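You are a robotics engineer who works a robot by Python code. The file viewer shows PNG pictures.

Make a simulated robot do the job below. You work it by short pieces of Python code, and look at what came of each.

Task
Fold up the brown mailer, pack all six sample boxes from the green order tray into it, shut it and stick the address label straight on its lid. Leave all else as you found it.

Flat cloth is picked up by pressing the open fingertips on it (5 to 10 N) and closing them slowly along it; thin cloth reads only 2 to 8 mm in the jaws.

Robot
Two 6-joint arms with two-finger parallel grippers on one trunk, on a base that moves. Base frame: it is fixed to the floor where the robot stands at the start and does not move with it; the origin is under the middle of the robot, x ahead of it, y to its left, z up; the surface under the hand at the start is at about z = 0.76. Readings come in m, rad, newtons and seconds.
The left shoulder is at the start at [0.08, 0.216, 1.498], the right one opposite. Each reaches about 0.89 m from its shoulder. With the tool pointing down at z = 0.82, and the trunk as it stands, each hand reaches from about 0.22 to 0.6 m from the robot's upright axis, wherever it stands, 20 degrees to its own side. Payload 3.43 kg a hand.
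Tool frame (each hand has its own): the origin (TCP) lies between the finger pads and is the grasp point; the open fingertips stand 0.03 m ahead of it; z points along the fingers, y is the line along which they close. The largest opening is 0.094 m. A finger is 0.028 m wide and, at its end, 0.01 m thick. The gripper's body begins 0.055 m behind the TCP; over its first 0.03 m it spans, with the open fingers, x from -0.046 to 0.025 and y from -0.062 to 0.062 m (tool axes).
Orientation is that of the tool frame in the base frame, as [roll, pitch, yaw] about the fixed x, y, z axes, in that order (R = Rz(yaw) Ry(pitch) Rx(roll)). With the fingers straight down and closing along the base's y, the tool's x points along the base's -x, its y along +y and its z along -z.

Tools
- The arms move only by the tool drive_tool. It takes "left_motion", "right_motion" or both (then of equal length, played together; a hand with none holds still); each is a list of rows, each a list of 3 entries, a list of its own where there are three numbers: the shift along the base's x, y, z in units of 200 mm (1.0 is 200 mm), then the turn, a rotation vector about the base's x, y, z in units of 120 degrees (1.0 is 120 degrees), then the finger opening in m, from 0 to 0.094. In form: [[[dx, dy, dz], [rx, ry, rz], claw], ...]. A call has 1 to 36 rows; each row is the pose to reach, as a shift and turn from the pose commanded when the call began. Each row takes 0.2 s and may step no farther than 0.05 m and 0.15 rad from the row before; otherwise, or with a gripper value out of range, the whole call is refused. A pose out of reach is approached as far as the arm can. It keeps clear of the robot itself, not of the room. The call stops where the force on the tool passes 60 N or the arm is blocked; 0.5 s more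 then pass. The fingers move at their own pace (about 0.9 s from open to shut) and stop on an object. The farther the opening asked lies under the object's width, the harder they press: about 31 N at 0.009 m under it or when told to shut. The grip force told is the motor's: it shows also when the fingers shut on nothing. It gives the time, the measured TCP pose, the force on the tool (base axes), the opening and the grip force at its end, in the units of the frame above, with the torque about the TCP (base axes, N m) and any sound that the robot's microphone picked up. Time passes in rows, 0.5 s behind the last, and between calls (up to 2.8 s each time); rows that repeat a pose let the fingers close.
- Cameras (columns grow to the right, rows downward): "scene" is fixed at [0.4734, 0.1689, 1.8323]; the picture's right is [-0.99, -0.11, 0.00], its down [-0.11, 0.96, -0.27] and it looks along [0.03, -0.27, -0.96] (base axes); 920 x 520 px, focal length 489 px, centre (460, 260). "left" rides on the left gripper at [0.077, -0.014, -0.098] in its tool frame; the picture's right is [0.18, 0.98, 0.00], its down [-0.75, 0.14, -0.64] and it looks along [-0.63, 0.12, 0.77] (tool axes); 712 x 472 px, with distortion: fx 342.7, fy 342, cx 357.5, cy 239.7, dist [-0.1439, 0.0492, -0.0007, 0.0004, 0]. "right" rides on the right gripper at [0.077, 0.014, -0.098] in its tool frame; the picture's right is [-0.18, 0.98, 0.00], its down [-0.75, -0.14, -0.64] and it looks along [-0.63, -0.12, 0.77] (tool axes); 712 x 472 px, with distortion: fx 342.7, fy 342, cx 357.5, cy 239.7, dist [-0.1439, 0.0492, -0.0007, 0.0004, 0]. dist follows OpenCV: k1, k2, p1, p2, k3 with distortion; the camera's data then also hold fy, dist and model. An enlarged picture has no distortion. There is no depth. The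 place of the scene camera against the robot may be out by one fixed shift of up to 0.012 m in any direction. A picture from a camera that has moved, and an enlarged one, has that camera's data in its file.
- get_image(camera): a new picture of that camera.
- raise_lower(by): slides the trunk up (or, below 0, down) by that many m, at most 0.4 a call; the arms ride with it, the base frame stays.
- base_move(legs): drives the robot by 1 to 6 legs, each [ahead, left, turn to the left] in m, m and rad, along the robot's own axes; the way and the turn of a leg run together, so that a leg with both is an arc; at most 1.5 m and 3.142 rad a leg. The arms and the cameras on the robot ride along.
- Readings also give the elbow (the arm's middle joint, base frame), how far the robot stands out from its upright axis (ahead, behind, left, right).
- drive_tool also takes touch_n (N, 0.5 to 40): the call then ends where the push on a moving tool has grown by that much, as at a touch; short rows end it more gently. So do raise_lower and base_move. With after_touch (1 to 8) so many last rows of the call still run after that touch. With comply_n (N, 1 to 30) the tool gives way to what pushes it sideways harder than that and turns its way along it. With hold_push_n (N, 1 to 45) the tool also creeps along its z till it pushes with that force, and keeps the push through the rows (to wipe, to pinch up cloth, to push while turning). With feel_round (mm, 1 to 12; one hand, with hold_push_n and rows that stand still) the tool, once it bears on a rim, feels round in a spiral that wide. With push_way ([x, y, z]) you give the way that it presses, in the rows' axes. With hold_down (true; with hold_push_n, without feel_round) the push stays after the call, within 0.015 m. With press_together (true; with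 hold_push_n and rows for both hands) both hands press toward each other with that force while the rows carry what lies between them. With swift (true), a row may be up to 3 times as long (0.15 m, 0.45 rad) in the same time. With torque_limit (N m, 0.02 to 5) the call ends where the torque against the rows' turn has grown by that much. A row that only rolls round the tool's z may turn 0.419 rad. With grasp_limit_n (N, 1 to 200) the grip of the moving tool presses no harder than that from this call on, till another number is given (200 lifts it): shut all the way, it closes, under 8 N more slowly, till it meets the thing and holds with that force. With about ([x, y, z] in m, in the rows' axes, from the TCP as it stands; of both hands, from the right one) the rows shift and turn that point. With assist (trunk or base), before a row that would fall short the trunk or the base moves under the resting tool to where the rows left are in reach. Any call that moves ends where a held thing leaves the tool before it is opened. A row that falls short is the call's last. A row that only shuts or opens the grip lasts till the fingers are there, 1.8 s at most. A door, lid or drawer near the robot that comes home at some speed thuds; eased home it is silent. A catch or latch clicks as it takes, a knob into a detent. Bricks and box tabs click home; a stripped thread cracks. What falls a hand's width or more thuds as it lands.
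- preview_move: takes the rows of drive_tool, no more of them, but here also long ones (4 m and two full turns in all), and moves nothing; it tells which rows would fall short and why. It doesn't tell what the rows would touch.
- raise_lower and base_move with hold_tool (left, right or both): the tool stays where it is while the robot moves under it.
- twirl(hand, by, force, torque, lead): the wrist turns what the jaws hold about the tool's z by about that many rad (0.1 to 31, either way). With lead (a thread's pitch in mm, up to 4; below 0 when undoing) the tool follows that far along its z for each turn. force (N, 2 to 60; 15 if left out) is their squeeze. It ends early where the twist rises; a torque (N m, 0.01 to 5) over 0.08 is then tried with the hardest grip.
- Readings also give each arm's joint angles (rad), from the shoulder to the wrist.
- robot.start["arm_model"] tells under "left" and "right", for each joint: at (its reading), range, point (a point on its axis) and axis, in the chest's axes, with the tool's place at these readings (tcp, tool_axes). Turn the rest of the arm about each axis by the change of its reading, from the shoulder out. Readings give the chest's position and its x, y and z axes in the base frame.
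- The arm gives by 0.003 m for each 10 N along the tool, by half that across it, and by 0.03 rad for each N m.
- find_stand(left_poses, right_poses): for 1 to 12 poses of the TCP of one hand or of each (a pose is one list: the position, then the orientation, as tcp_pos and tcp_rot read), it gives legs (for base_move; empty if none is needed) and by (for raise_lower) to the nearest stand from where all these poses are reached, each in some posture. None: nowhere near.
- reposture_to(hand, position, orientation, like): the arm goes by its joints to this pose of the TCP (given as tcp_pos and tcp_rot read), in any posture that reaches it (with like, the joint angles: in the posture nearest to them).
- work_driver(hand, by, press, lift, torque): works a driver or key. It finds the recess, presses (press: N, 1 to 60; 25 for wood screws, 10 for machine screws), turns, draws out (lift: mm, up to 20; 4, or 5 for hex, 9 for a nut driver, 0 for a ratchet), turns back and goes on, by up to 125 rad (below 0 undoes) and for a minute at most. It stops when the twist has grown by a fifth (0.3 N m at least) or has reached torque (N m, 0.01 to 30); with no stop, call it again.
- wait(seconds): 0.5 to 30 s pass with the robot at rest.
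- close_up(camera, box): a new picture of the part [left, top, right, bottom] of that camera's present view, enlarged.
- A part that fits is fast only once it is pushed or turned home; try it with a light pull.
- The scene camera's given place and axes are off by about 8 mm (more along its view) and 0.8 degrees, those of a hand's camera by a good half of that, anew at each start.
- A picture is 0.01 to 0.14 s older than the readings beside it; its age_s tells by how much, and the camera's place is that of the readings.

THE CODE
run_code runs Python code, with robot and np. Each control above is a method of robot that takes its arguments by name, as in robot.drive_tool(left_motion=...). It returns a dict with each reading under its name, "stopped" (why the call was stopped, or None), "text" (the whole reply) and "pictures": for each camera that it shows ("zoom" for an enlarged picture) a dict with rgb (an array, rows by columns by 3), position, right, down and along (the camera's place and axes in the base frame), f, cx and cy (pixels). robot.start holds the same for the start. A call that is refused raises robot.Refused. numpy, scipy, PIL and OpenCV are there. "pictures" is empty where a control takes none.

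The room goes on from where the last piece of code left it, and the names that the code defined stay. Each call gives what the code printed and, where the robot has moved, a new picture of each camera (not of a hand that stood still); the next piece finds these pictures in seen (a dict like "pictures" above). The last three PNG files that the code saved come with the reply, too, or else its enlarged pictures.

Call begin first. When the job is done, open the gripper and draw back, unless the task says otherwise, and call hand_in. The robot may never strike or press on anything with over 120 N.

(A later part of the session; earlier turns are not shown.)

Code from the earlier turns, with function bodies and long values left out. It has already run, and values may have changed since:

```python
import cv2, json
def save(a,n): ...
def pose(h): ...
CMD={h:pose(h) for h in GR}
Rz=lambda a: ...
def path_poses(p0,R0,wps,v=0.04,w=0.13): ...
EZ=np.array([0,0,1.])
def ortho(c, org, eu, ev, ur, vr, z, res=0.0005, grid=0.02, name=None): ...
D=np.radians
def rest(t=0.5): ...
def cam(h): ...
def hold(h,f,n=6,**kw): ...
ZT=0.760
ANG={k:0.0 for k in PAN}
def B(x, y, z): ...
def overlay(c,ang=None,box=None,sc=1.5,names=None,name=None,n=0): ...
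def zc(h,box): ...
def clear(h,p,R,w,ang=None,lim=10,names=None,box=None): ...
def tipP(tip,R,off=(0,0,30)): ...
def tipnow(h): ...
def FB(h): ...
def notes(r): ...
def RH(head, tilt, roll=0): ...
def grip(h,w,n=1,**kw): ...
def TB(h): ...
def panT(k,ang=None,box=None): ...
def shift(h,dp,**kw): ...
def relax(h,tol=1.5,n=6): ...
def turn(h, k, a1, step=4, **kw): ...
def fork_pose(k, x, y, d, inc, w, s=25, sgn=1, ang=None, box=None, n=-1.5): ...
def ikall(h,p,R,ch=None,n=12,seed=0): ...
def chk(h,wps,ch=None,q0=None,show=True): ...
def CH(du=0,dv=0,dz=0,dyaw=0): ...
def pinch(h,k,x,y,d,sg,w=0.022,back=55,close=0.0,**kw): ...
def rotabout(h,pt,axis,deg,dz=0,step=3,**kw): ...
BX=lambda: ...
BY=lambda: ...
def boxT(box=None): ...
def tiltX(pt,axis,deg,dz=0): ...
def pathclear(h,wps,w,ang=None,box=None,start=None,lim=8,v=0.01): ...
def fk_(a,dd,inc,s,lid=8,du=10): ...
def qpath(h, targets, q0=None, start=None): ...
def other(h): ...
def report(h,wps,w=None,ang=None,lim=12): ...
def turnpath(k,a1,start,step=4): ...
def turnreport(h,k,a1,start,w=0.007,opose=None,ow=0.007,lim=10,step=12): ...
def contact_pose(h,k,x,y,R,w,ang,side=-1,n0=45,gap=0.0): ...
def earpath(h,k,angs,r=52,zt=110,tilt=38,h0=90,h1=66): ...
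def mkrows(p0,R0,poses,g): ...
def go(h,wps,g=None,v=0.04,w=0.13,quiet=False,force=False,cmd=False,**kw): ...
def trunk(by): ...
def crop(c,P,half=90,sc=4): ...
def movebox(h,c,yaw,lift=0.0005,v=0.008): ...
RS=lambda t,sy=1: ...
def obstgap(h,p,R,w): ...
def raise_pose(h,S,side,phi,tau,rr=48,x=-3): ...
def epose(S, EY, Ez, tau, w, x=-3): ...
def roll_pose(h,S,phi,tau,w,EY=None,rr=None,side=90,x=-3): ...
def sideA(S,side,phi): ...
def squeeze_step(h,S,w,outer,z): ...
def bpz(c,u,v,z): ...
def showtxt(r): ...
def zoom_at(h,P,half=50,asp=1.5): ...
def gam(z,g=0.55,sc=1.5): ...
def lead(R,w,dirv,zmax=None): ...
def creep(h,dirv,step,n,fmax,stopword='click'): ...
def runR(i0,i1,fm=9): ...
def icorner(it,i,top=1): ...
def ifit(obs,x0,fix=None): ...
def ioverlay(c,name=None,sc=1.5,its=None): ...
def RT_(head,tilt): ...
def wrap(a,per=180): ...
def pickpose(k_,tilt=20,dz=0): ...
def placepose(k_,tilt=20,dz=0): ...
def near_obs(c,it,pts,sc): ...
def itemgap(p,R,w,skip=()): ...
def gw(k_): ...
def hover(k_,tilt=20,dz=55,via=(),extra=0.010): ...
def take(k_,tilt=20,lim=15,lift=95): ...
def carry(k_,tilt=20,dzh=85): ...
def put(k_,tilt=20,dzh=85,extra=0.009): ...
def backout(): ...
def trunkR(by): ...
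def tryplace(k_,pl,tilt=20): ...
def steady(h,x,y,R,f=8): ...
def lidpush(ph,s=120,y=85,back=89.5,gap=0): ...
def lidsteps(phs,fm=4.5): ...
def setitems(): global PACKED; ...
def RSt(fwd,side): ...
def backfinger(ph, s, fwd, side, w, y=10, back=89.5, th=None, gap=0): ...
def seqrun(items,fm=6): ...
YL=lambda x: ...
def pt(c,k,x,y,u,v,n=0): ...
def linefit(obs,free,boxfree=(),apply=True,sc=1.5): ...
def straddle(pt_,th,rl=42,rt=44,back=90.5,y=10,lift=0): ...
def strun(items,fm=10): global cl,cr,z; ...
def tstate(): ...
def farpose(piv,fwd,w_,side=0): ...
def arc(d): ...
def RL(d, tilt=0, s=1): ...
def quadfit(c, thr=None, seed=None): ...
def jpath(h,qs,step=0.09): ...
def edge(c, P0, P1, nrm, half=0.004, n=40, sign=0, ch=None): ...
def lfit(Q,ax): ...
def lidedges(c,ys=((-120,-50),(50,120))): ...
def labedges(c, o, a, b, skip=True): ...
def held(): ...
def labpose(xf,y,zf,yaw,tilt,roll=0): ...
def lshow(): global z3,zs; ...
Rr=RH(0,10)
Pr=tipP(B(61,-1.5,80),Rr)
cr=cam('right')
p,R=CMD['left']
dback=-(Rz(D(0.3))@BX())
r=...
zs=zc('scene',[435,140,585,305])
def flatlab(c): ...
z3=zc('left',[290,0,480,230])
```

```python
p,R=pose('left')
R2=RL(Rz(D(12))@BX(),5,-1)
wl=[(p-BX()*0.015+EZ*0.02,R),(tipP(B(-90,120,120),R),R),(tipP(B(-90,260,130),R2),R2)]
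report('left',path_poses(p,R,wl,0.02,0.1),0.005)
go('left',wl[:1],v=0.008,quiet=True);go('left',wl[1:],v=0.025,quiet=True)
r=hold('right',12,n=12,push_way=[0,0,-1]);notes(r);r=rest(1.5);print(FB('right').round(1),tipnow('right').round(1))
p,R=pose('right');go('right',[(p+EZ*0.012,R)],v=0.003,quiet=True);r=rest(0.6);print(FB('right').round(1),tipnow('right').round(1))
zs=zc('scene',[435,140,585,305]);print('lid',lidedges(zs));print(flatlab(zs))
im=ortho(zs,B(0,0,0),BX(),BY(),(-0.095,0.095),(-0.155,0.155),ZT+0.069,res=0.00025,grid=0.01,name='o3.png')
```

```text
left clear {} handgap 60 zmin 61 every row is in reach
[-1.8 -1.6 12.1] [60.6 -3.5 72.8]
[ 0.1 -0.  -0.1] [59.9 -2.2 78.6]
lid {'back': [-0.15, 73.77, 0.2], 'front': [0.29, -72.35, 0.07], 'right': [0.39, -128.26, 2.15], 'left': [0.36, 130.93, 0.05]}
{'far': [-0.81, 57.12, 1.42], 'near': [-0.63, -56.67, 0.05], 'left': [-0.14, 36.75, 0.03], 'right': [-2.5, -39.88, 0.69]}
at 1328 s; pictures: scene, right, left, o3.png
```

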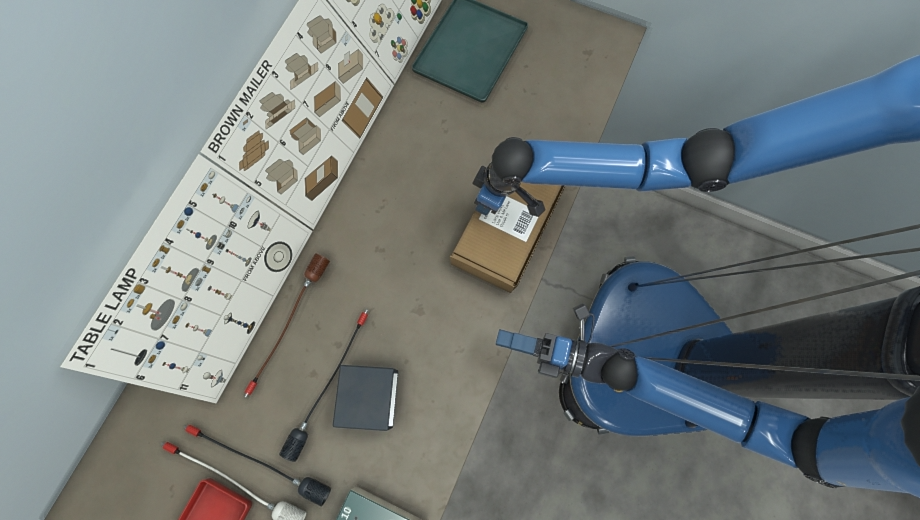

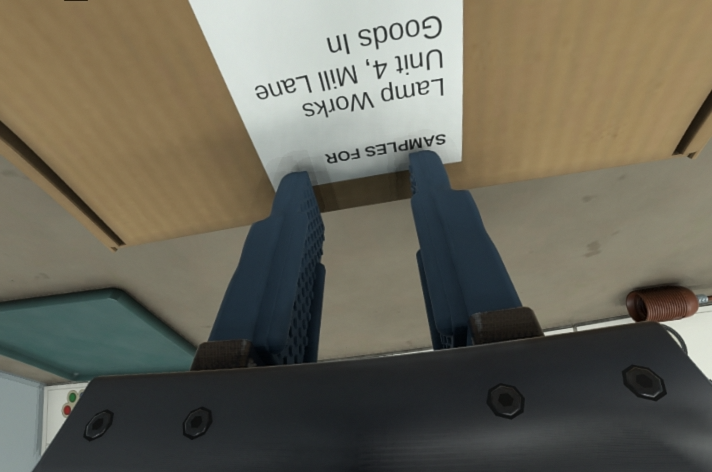

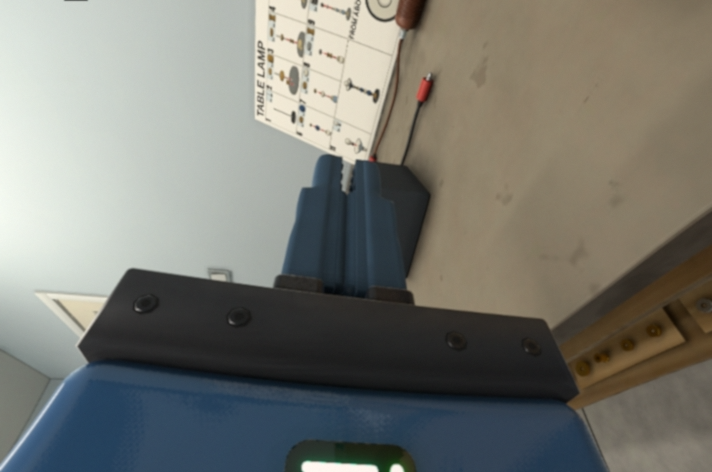

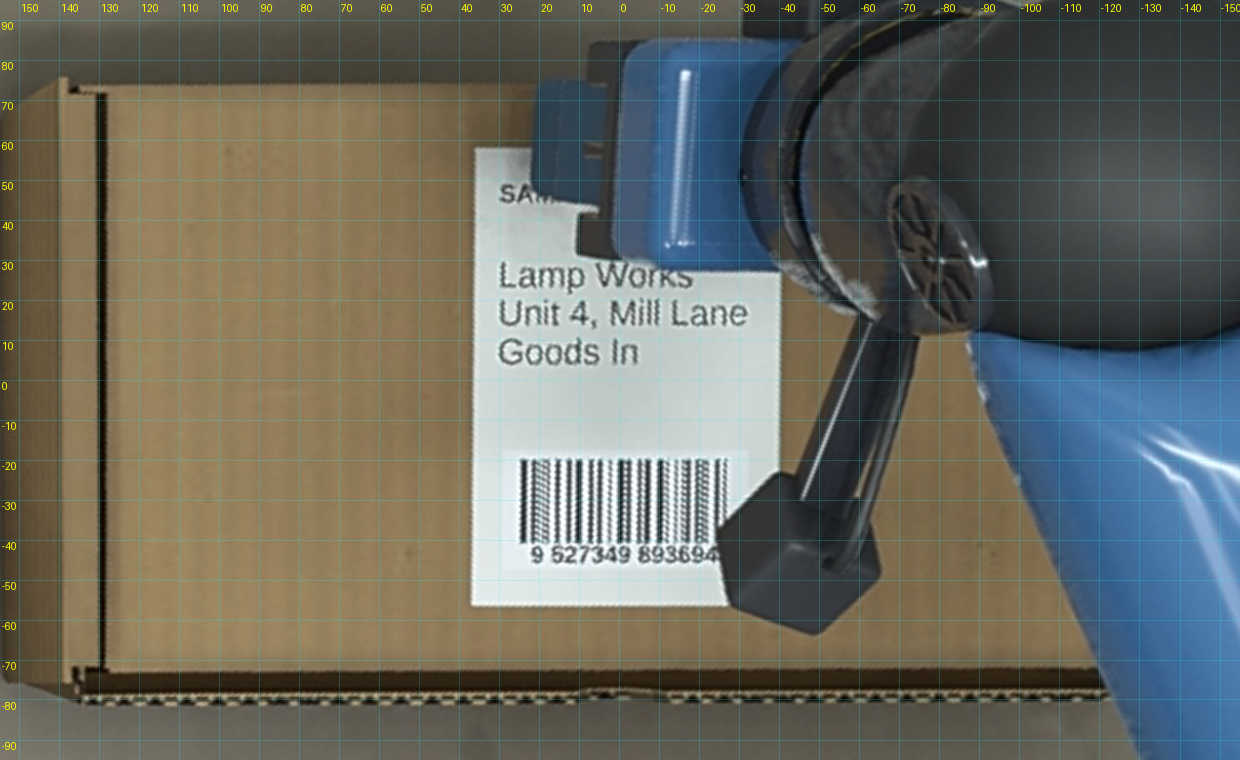

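```python
def pressat(x,y,R,f=10,g=None,t=1.0):
    zl=68.6+(x-1)*0.02
    go('right',[(tipP(B(x,y,zl+9),R),R)],g=g,v=0.01,w=0.04,quiet=True)
    r=go('right',[(tipP(B(x,y,zl-4),R),R)],v=0.0015,touch_n=2.0,quiet=True)
    r=hold('right',f,n=10,push_way=[0,0,-1]);r=rest(t);notes(r);print(x,y,FB('right').round(1),tipnow('right').round(1))
    p,R_=pose('right');go('right',[(p+EZ*0.006,R_)],v=0.002,quiet=True);p,R_=pose('right');go('right',[(np.r_[p[:2],ZT+0.03+0.080],R_)],v=0.005,quiet=True)
def notes(r):
    for l in r['text'].split('\n'):
        if any(k in l for k in ('sound','heard','click','thud','crack','out of reach','blocked')): print('  >>',l)
Rd=RH(0,1.2)
p,R=pose('right');go('right',[(p+EZ*0.008,R)],v=0.005,quiet=True)
for x in (40,14,-12,-39): pressat(x,-1.5,Rd,10,g=0.046)
zs=zc('scene',[435,140,585,305])
```

```text
40 -1.5 [-2.6 -1.9  8.9] [39.5 -1.3 70.8]
14 -1.5 [-0.2 -0.3  8.3] [14.6 -1.2 69.5]
-12 -1.5 [-1.9 -1.4  9.2] [-12.5  -0.9  67.2]
-39 -1.5 [-0.7 -0.7  8.6] [-39.9  -1.6  67.3]
at 1363 s; pictures: scene, right, 2272_zoom.png
```

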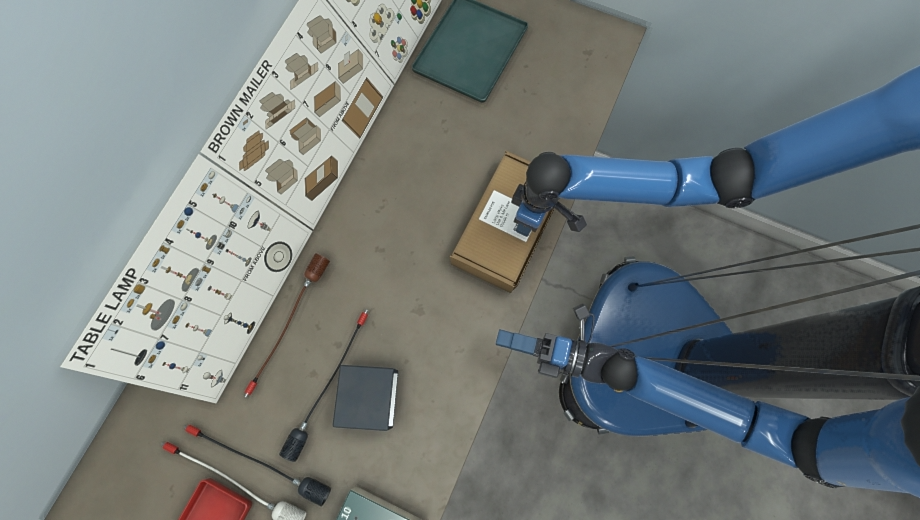

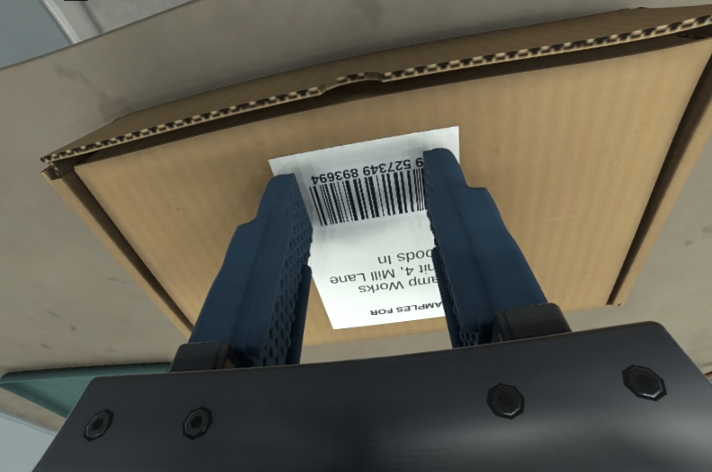

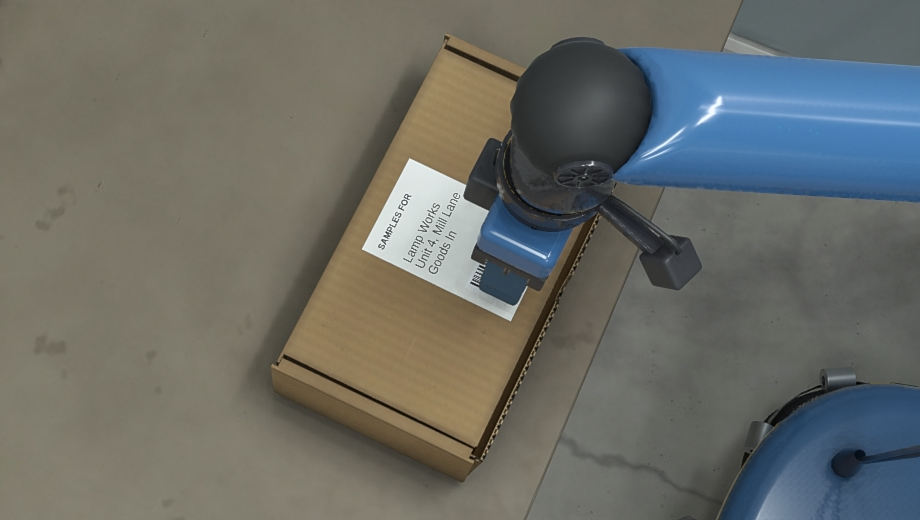

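```python
grip('right',0.0,n=3)
for x in (-38,1,38): pressat(x,-1.5,Rd,12,t=1.5)
p,R=pose('right');go('right',[(p+EZ*0.05,R),(tipP(B(-20,-260,160),RH(0,15)),RH(0,15))],v=0.03,quiet=True);r=rest(3)
zs=zc('scene',[435,140,585,305]);print('lid',lidedges(zs));print(flatlab(zs))
im=ortho(zs,B(0,0,0),BX(),BY(),(-0.095,0.095),(-0.155,0.155),ZT+0.069,res=0.00025,grid=0,name='o3.png')
```

```text
-38 -1.5 [-0.7 -0.7 10.9] [-37.4  -0.8  67. ]
1 -1.5 [-2.5 -1.9 12.5] [-0.3 -0.6 68.6]
38 -1.5 [-0.6 -1.  11.7] [37.5 -1.7 69.8]
lid {'back': [0.32, 74.66, 0.05], 'front': [0.27, -72.25, 0.06], 'right': [0.06, -128.78, 0.05], 'left': [0.37, 131.0, 0.05]}
{'far': [0.06, 58.25, 0.02], 'near': [0.03, -56.24, 0.03], 'left': [-0.14, 36.85, 0.04], 'right': [-0.22, -39.77, 0.02]}
at 1397 s; pictures: scene, right, o3.png
```

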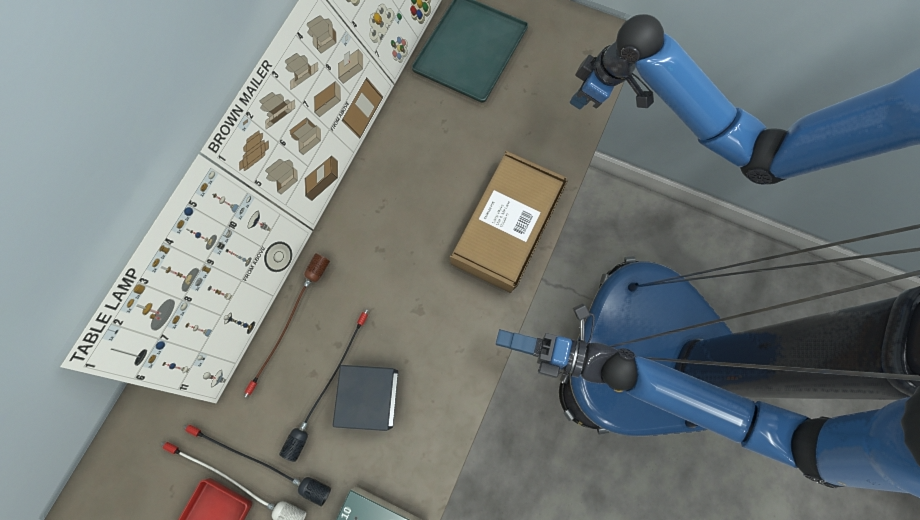

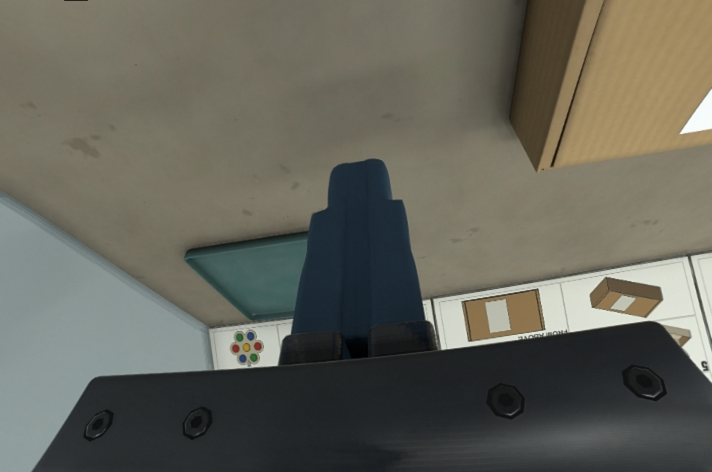

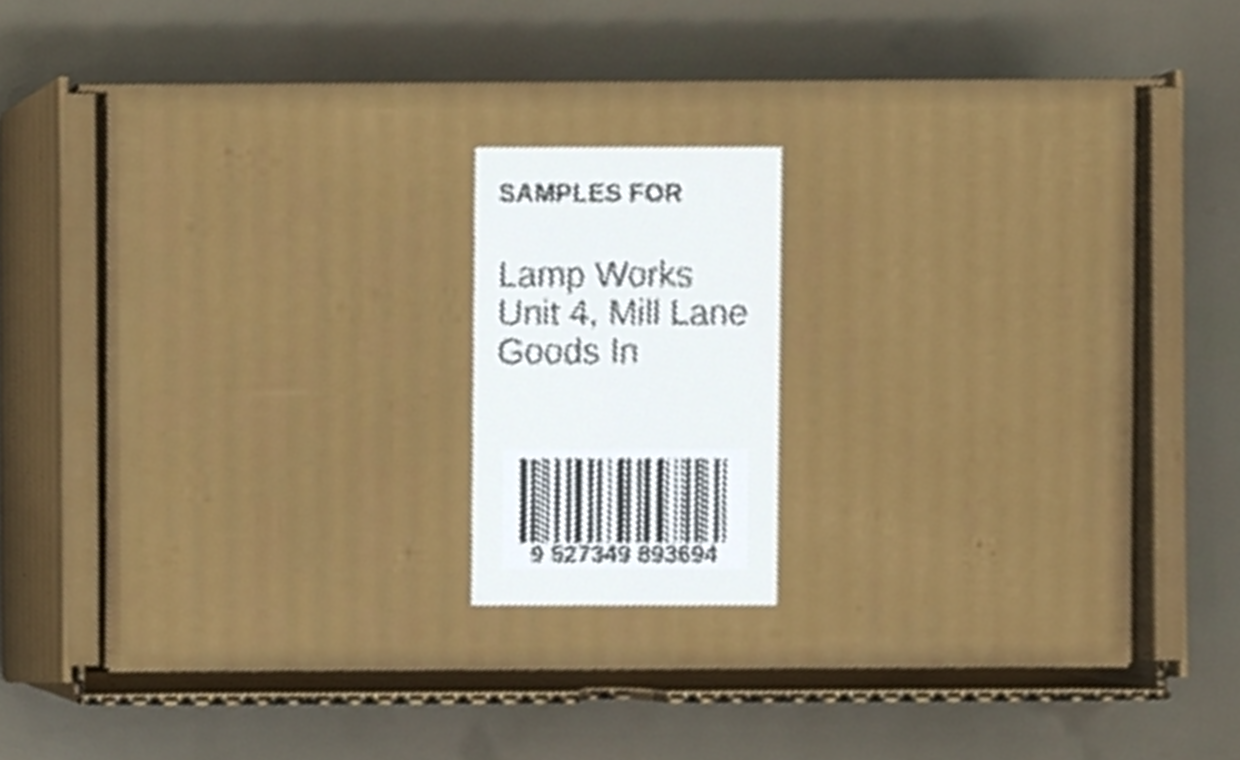

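```python
Rv=RH(55,35)
tg=tipP(B(-70,-185,110),Rv)
report('right',path_poses(*pose('right'),[(tg,Rv)],0.02,0.1),0.094)
go('right',[(tg,Rv)],g=0.094,v=0.02,quiet=True);rest(0.6)
cr=cam('right');save(cv2.resize(cr['rgb'],None,fx=1.5,fy=1.5,interpolation=cv2.INTER_CUBIC),'o1.png')
ANG.update(front=87,lid=92,back=90,tuck=86);overlay(cr,name='o2.png',names=['front','lid','sideR','back'],n=-1.5)
```

```text
right clear {} handgap 294 zmin 102 every row is in reach
at 1399 s; pictures: scene, right, o1.png, o2.png
```

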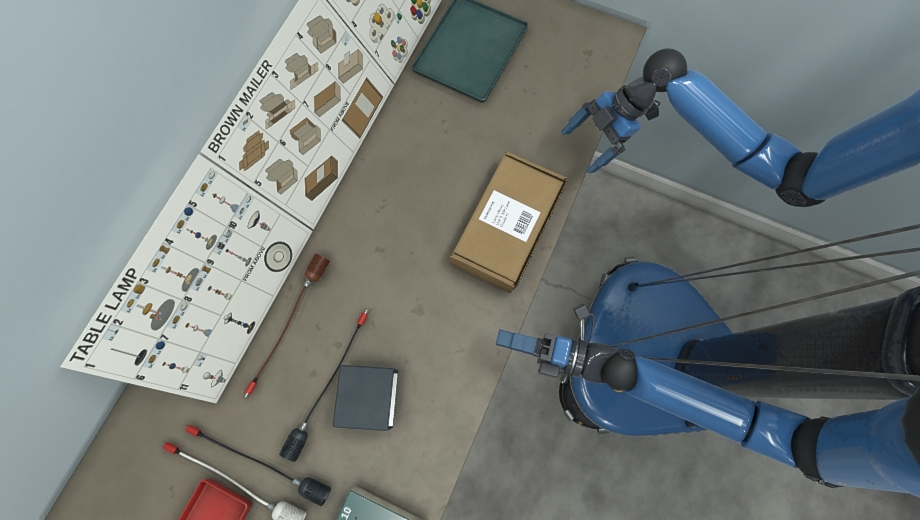

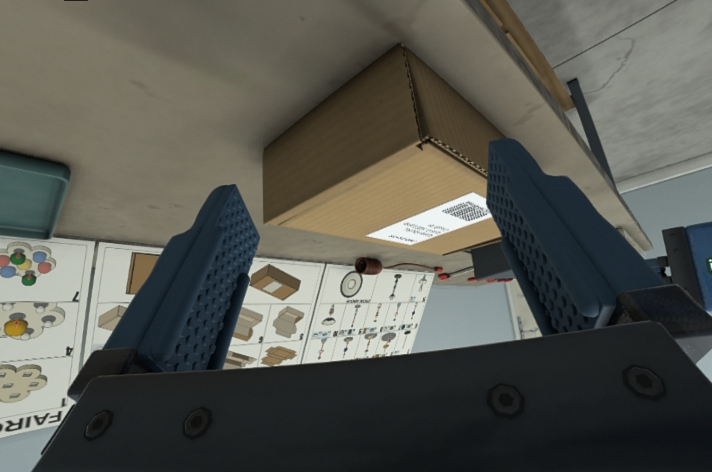

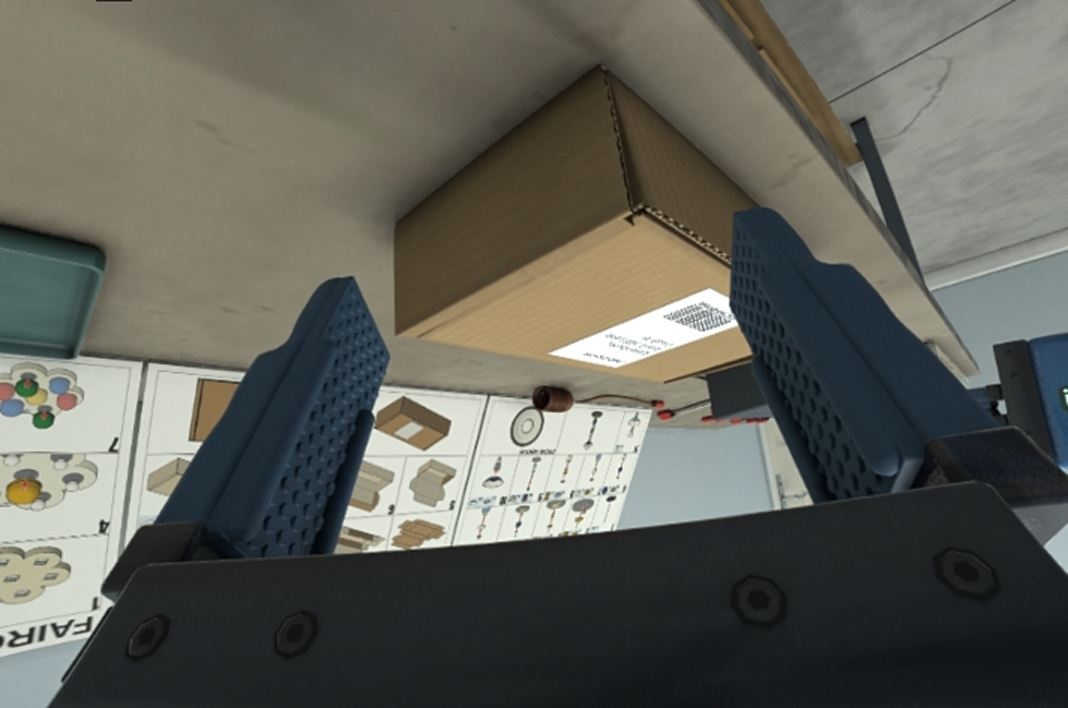

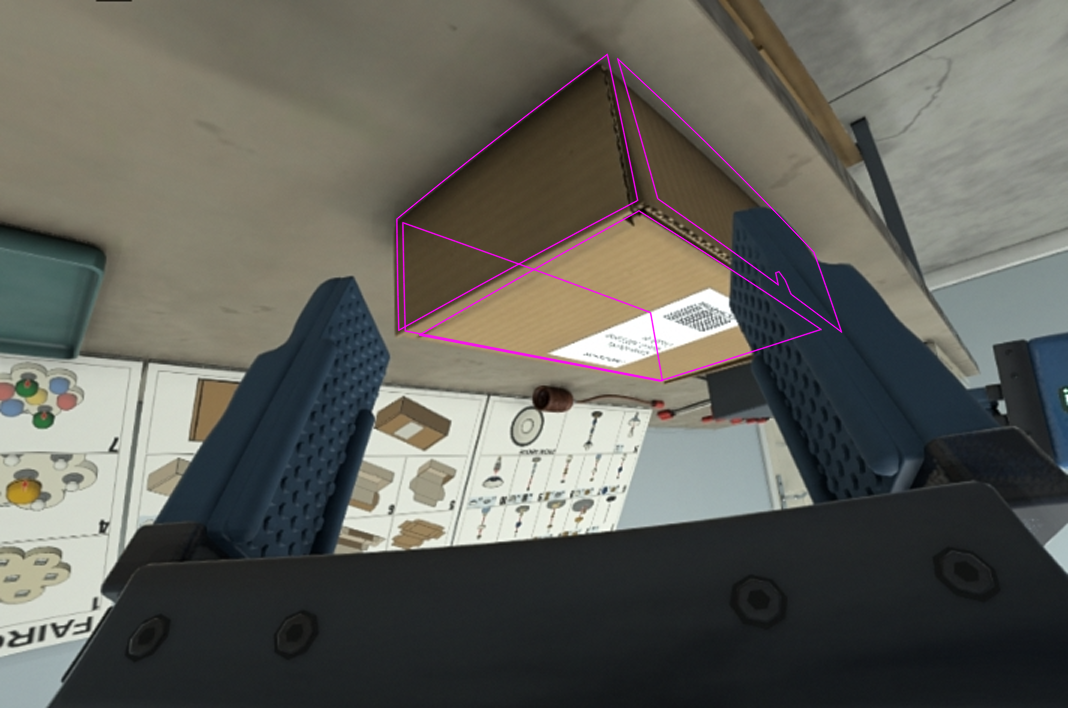

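```python
z=zc('right',[340,30,520,260]);save(cv2.rotate(cv2.resize(z['rgb'],None,fx=1.5,fy=1.5,interpolation=cv2.INTER_CUBIC),cv2.ROTATE_180),'o1.png')
s0=robot.start['pictures']['scene']['rgb'];s1=cam('scene')['rgb']
save(np.vstack([s0,s1]),'o2.png')
d=np.abs(cv2.GaussianBlur(s0.astype(np.float32),(0,0),1)-cv2.GaussianBlur(s1.astype(np.float32),(0,0),1)).max(2)
save(np.repeat(np.clip(d*4,0,255).astype(np.uint8)[...,None],3,2),'o3.png')
```

```text
at 1399 s; pictures: o1.png, o2.png, o3.png
```

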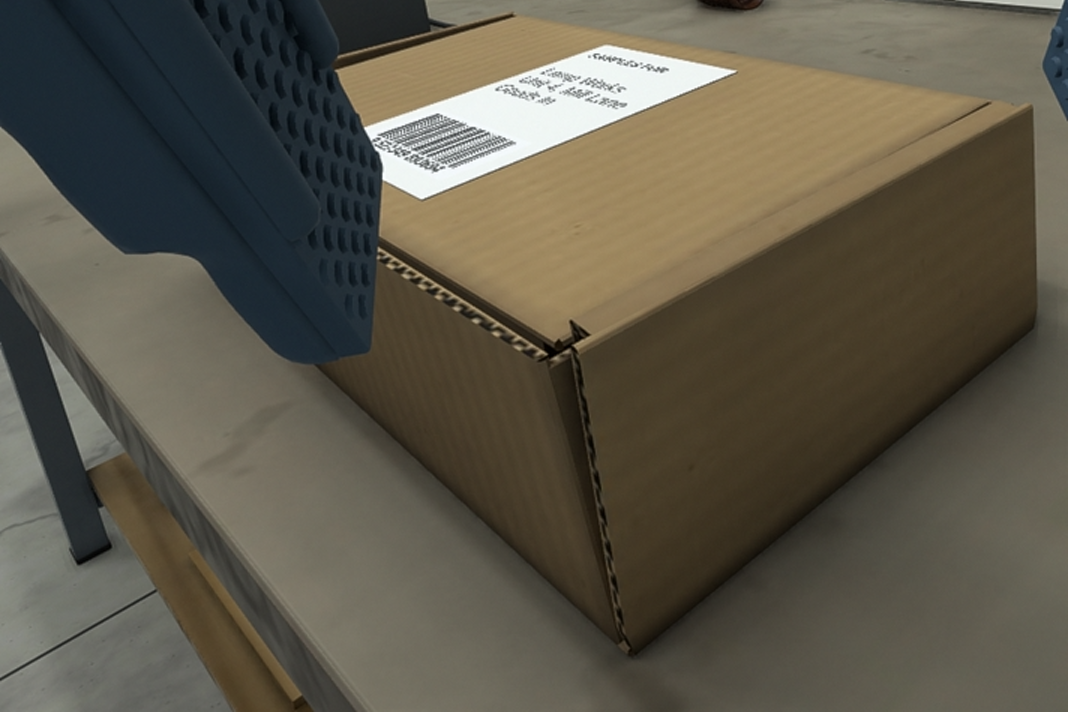

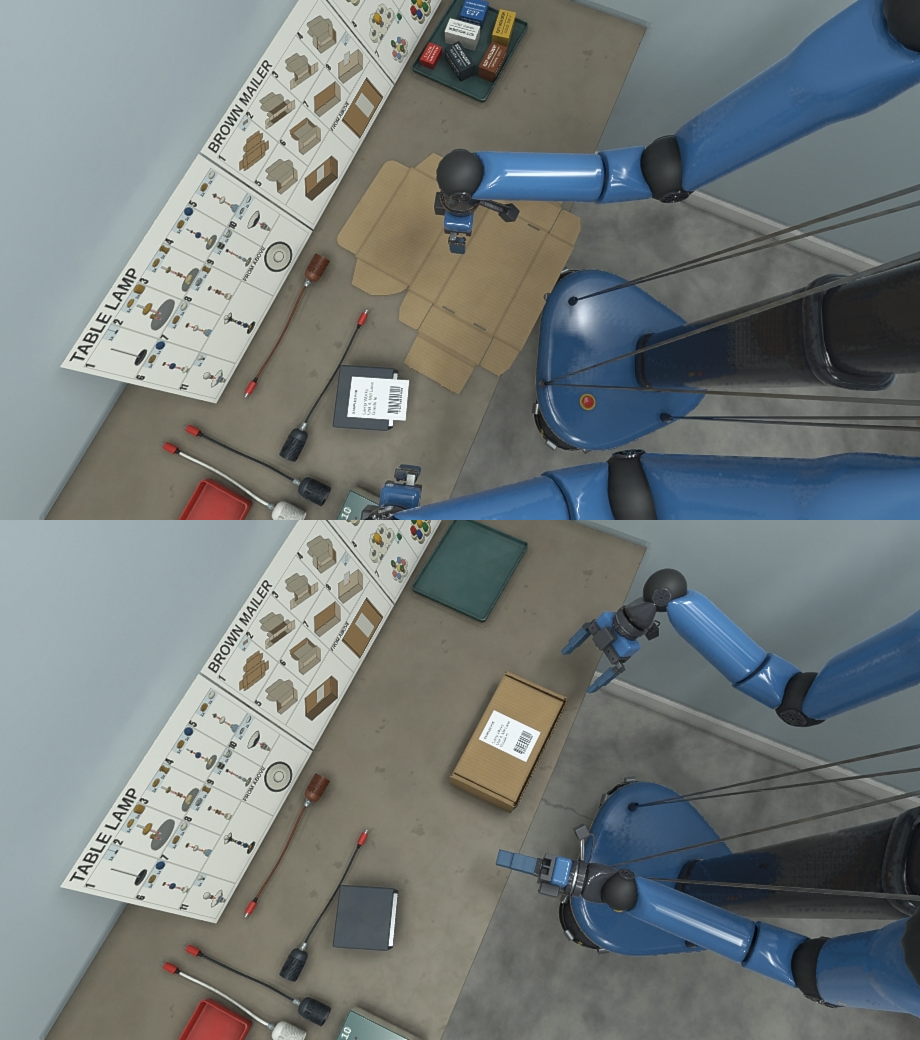

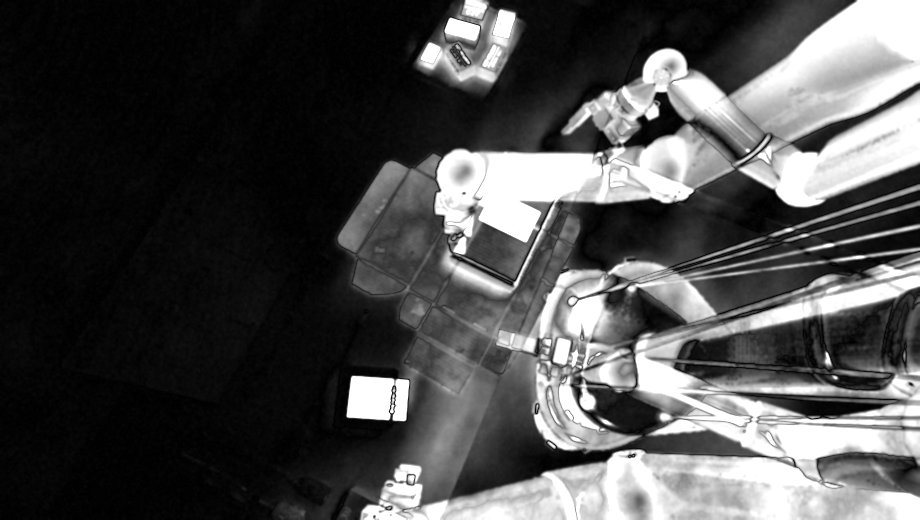

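```python
def frontedge(c):
    return np.round(lfit(np.vstack([edge(c,B(-80,a,68),B(-80,b,68),BX(),half=0.004,sign=1) for a,b in ((60,125),)]),1),2)
zs=zc('scene',[435,140,585,305]);print('front wall outer top',frontedge(zs))
Rd=RH(0,1.2)
wr=[(tipP(B(-40,-150,140),RH(25,15)),RH(25,15)),(tipP(B(10,-85,100),Rd),Rd)]
report('right',path_poses(*pose('right'),wr,0.02,0.1),0.0)
go('right',wr,g=0.0,v=0.02,quiet=True)
steady('right',10,-85,Rd,13)
Rf=RL(BX(),12,-1)
wl=[(tipP(B(-105,160,105),Rf),Rf),(tipP(B(-105,35,75),Rf),Rf),(tipP(B(-92,35,55),Rf),Rf)]
chk('left',wl);report('left',path_poses(*pose('left'),wl,0.02,0.1),0.0)
```

```text
front wall outer top [  0.34 -78.69   0.13]
right clear {} handgap 225 zmin 100 every row is in reach
right [-1.5  0.  11.1] [  9.9 -85.   68.2]
    0.0 0.72 [-0.3  -0.43  0.    1.7   1.27  0.27  0.37]
    0.0 0.75 [-0.83 -0.23  0.    1.46  1.52  0.77  0.28]
    0.0 0.97 [-0.79 -0.18  0.    1.34  1.44  0.74  0.38]
left clear {'f-/front': 10.1} handgap 120 zmin 24 every row is in reach
at 1407 s; pictures: scene, right, 2318_zoom.png
```

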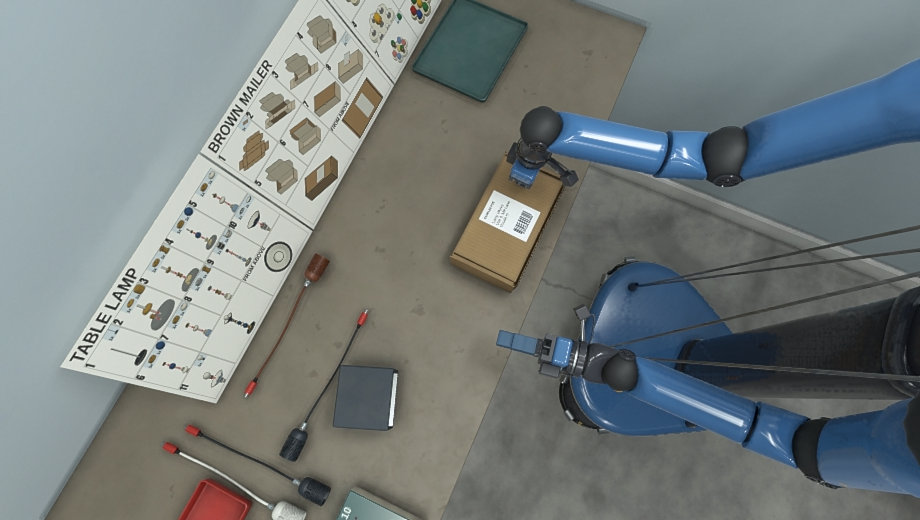

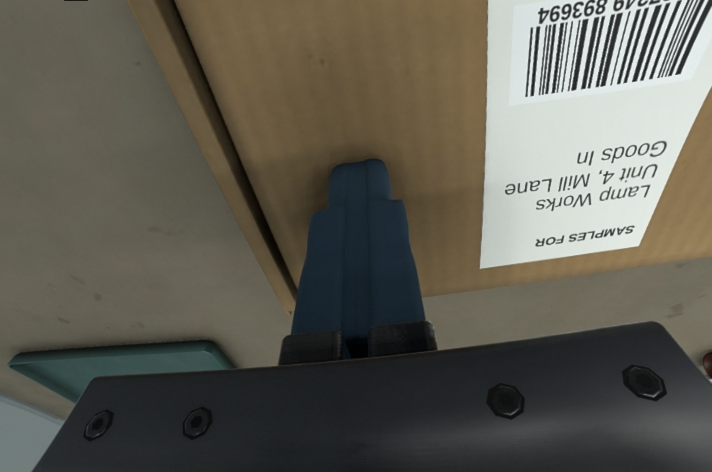

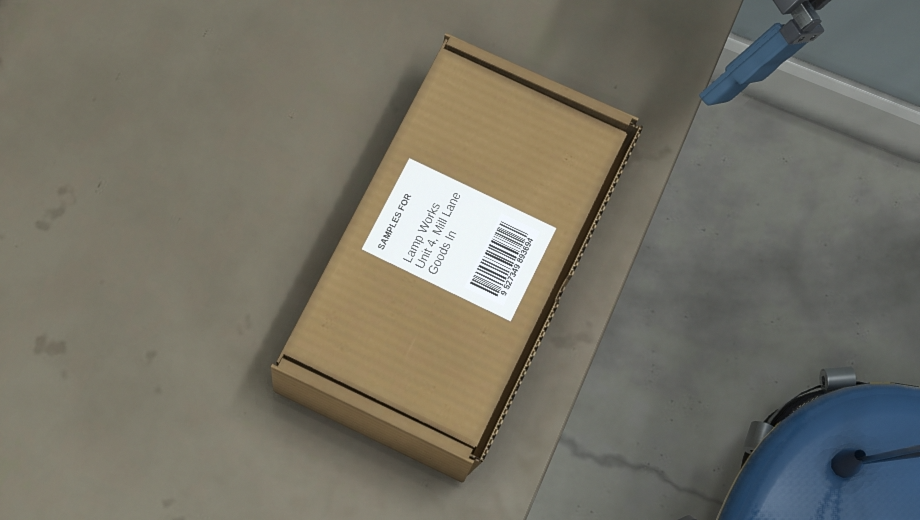

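```python
wl=[(tipP(B(-95,160,115),Rf),Rf),(tipP(B(-95,-35,100),Rf),Rf),(tipP(B(-92,-35,54),Rf),Rf)]
chk('left',wl);report('left',path_poses(*pose('left'),wl,0.02,0.1),0.0)
go('left',wl[:2],g=0.0,v=0.02,quiet=True);go('left',wl[2:],v=0.01,quiet=True)
r=go('left',[(tipP(B(-79,-35,54),Rf),Rf)],v=0.0015,touch_n=1.5,quiet=True);r=rest(0.5);print(tipnow('left').round(1),FB('left').round(1),r['stopped'])
p,R=CMD['left']
for s in (1,2,3,4,5):
    r=go('left',[(p+BX()*s/1000,R)],v=0.001,quiet=True,cmd=True);r=rest(0.6);notes(r)
    zs=zc('scene',[435,140,585,305]);fe=frontedge(zs);le=lidedges(zs)
    print(s,tipnow('left').round(1),FB('left').round(1),FB('right').round(1),fe,le['back'],le['left'])
    if np.linalg.norm(FB('left'))>6.5 or fe[1]>-75.6: break
im=ortho(zs,B(0,0,0),BX(),BY(),(-0.095,0.095),(-0.155,0.155),ZT+0.069,res=0.00025,grid=0.01,name='o3.png')
```

```text
0.0 0.73 [-0.28 -0.42  0.    1.73  1.4   0.25  0.23]
    0.0 0.77 [-0.97 -0.1   0.    1.42  1.65  0.91  0.15]
    0.0 0.9 [-0.96 -0.03  0.    1.19  1.52  0.9   0.36]
left clear {'f-/front': 10.1} handgap 76 zmin 23 every row is in reach
[-79.8 -35.4  52.3] [-0.5 -0.3 -0.6] None
1 [-79.6 -35.6  52.2] [-2.6 -0.3  0.6] [-1.3 -0.5 13.5] [  0.38 -78.56   0.14] [0.33, 74.75, 0.05] [0.37, 130.97, 0.05]
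2 [-79.5 -35.5  52.2] [-2.9 -0.3 -1.4] [-1.7 -0.8 13.8] [  0.35 -78.55   0.14] [0.32, 74.78, 0.04] [0.37, 130.98, 0.05]
3 [-78.8 -34.   52.5] [-3.4  0.2 -0.5] [-1.5 -0.8 13.2] [  0.31 -76.35   0.14] [0.27, 74.92, 0.04] [0.32, 131.04, 0.04]
4 [-78.8 -34.   52.5] [-3.2  0.2 -1.2] [-1.5 -0.8 13.5] [  0.33 -76.28   0.16] [0.27, 74.95, 0.05] [0.33, 131.04, 0.04]
5 [-78.1 -34.   52.4] [-3.5  0.3  0.4] [-0.7 -0.6 13.4] [ -0.26 -77.45   0.82] [0.28, 74.98, 0.04] [0.33, 131.04, 0.04]
at 1421 s; pictures: scene, left, o3.png
```

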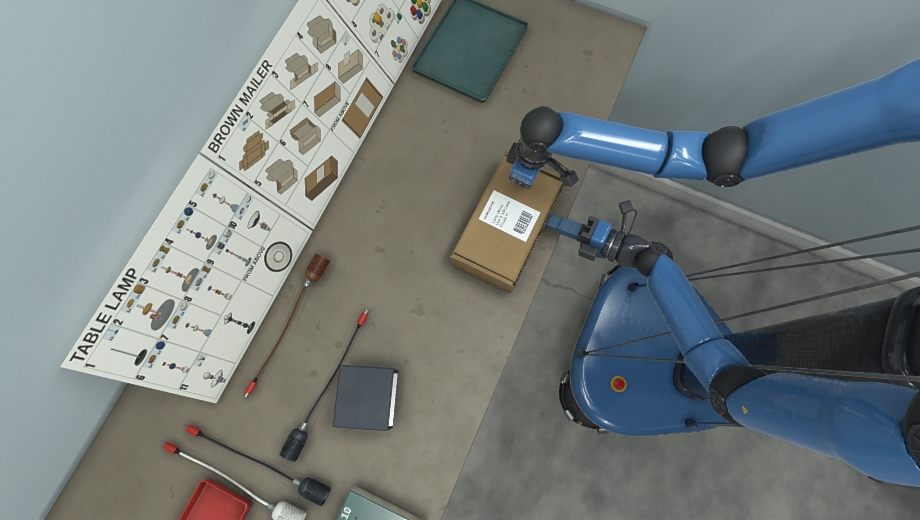

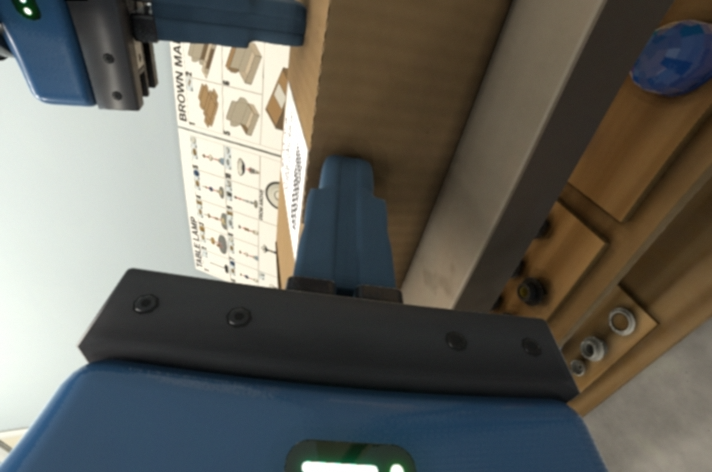

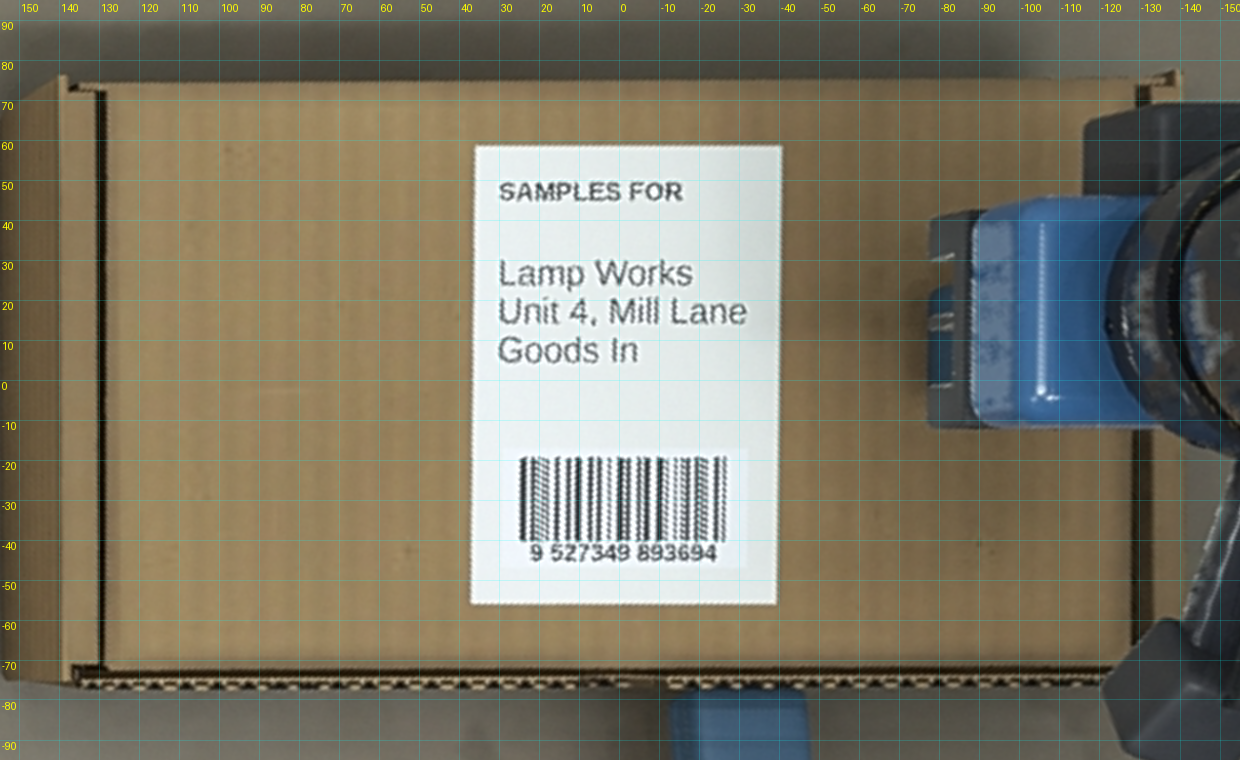

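```python
p,R=CMD['left']
go('left',[(p-BX()*0.014,R)],v=0.002,quiet=True,cmd=True)
R2=RL(Rz(D(12))@BX(),10,-1)
go('left',[(tipP(B(-95,-35,105),Rf),Rf),(tipP(B(-95,160,120),Rf),Rf),(tipP(B(-100,270,170),R2),R2)],v=0.02,quiet=True)
p,R=pose('right');go('right',[(p+EZ*0.015,R)],v=0.003,quiet=True)
p,R=pose('right');go('right',[(p+EZ*0.04,R),(tipP(B(-70,-280,190),RH(0,22)),RH(0,22))],v=0.025,quiet=True)
grip('right',0.09,n=2);grip('left',0.09,n=2)
for t in (2,25):
    r=rest(t);notes(r)
    zs=zc('scene',[435,140,585,305]);print(frontedge(zs),'lid',lidedges(zs));print(flatlab(zs))
print(FB('left').round(1),FB('right').round(1),r['left_gripper_width'],r['right_gripper_width'],tipnow('left').round(0),tipnow('right').round(0))
im=ortho(zs,B(0,0,0),BX(),BY(),(-0.095,0.095),(-0.155,0.155),ZT+0.069,res=0.00025,grid=0,name='o3.png')
```

```text
[ -0.09 -77.13   0.78] lid {'back': [0.29, 75.03, 0.05], 'front': [0.24, -71.88, 0.06], 'right': [0.04, -128.73, 0.05], 'left': [0.33, 131.06, 0.04]}
{'far': [0.03, 58.61, 0.02], 'near': [-0.01, -55.87, 0.03], 'left': [-0.18, 36.91, 0.04], 'right': [-0.25, -39.71, 0.02]}
[ -0.2  -77.37   0.81] lid {'back': [0.29, 75.02, 0.05], 'front': [0.24, -71.88, 0.06], 'right': [0.04, -128.73, 0.05], 'left': [0.34, 131.05, 0.04]}
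{'far': [0.03, 58.61, 0.02], 'near': [-0.01, -55.87, 0.03], 'left': [-0.18, 36.91, 0.04], 'right': [-0.25, -39.71, 0.01]}
[-0.  0.  0.] [-0. -0.  0.] 0.0894 0.0893 [-98. 268. 167.] [ -69. -279.  188.]
at 1462 s; pictures: scene, right, left, o3.png
```

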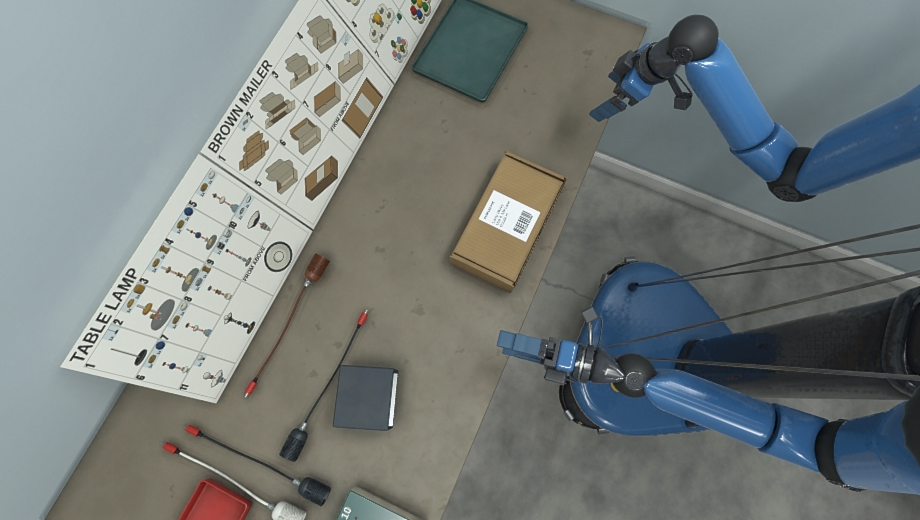

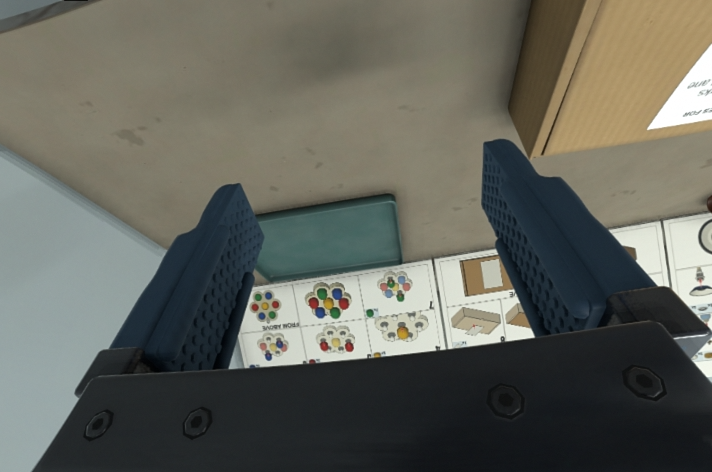

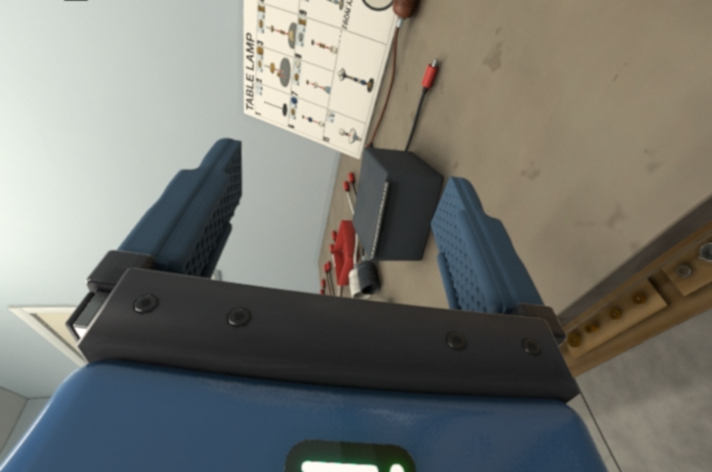

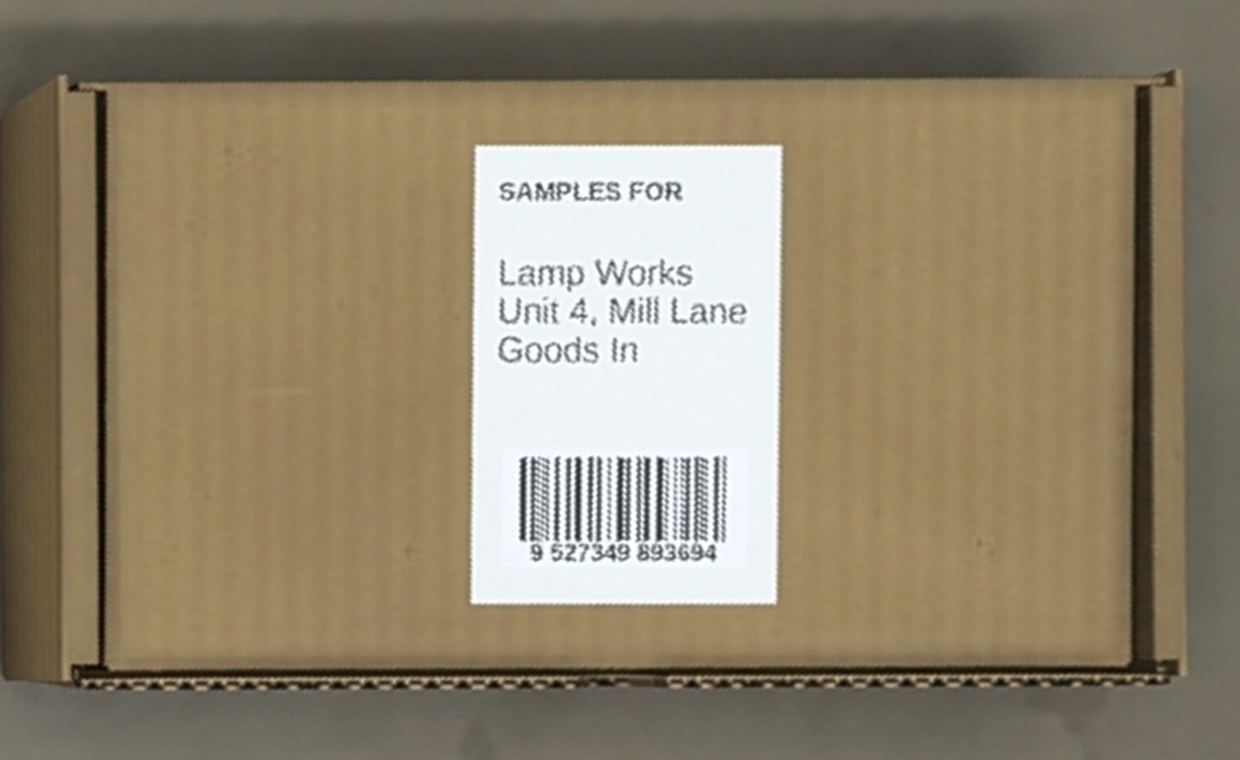

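Request:
hand_in()

```text
Handed in.
```

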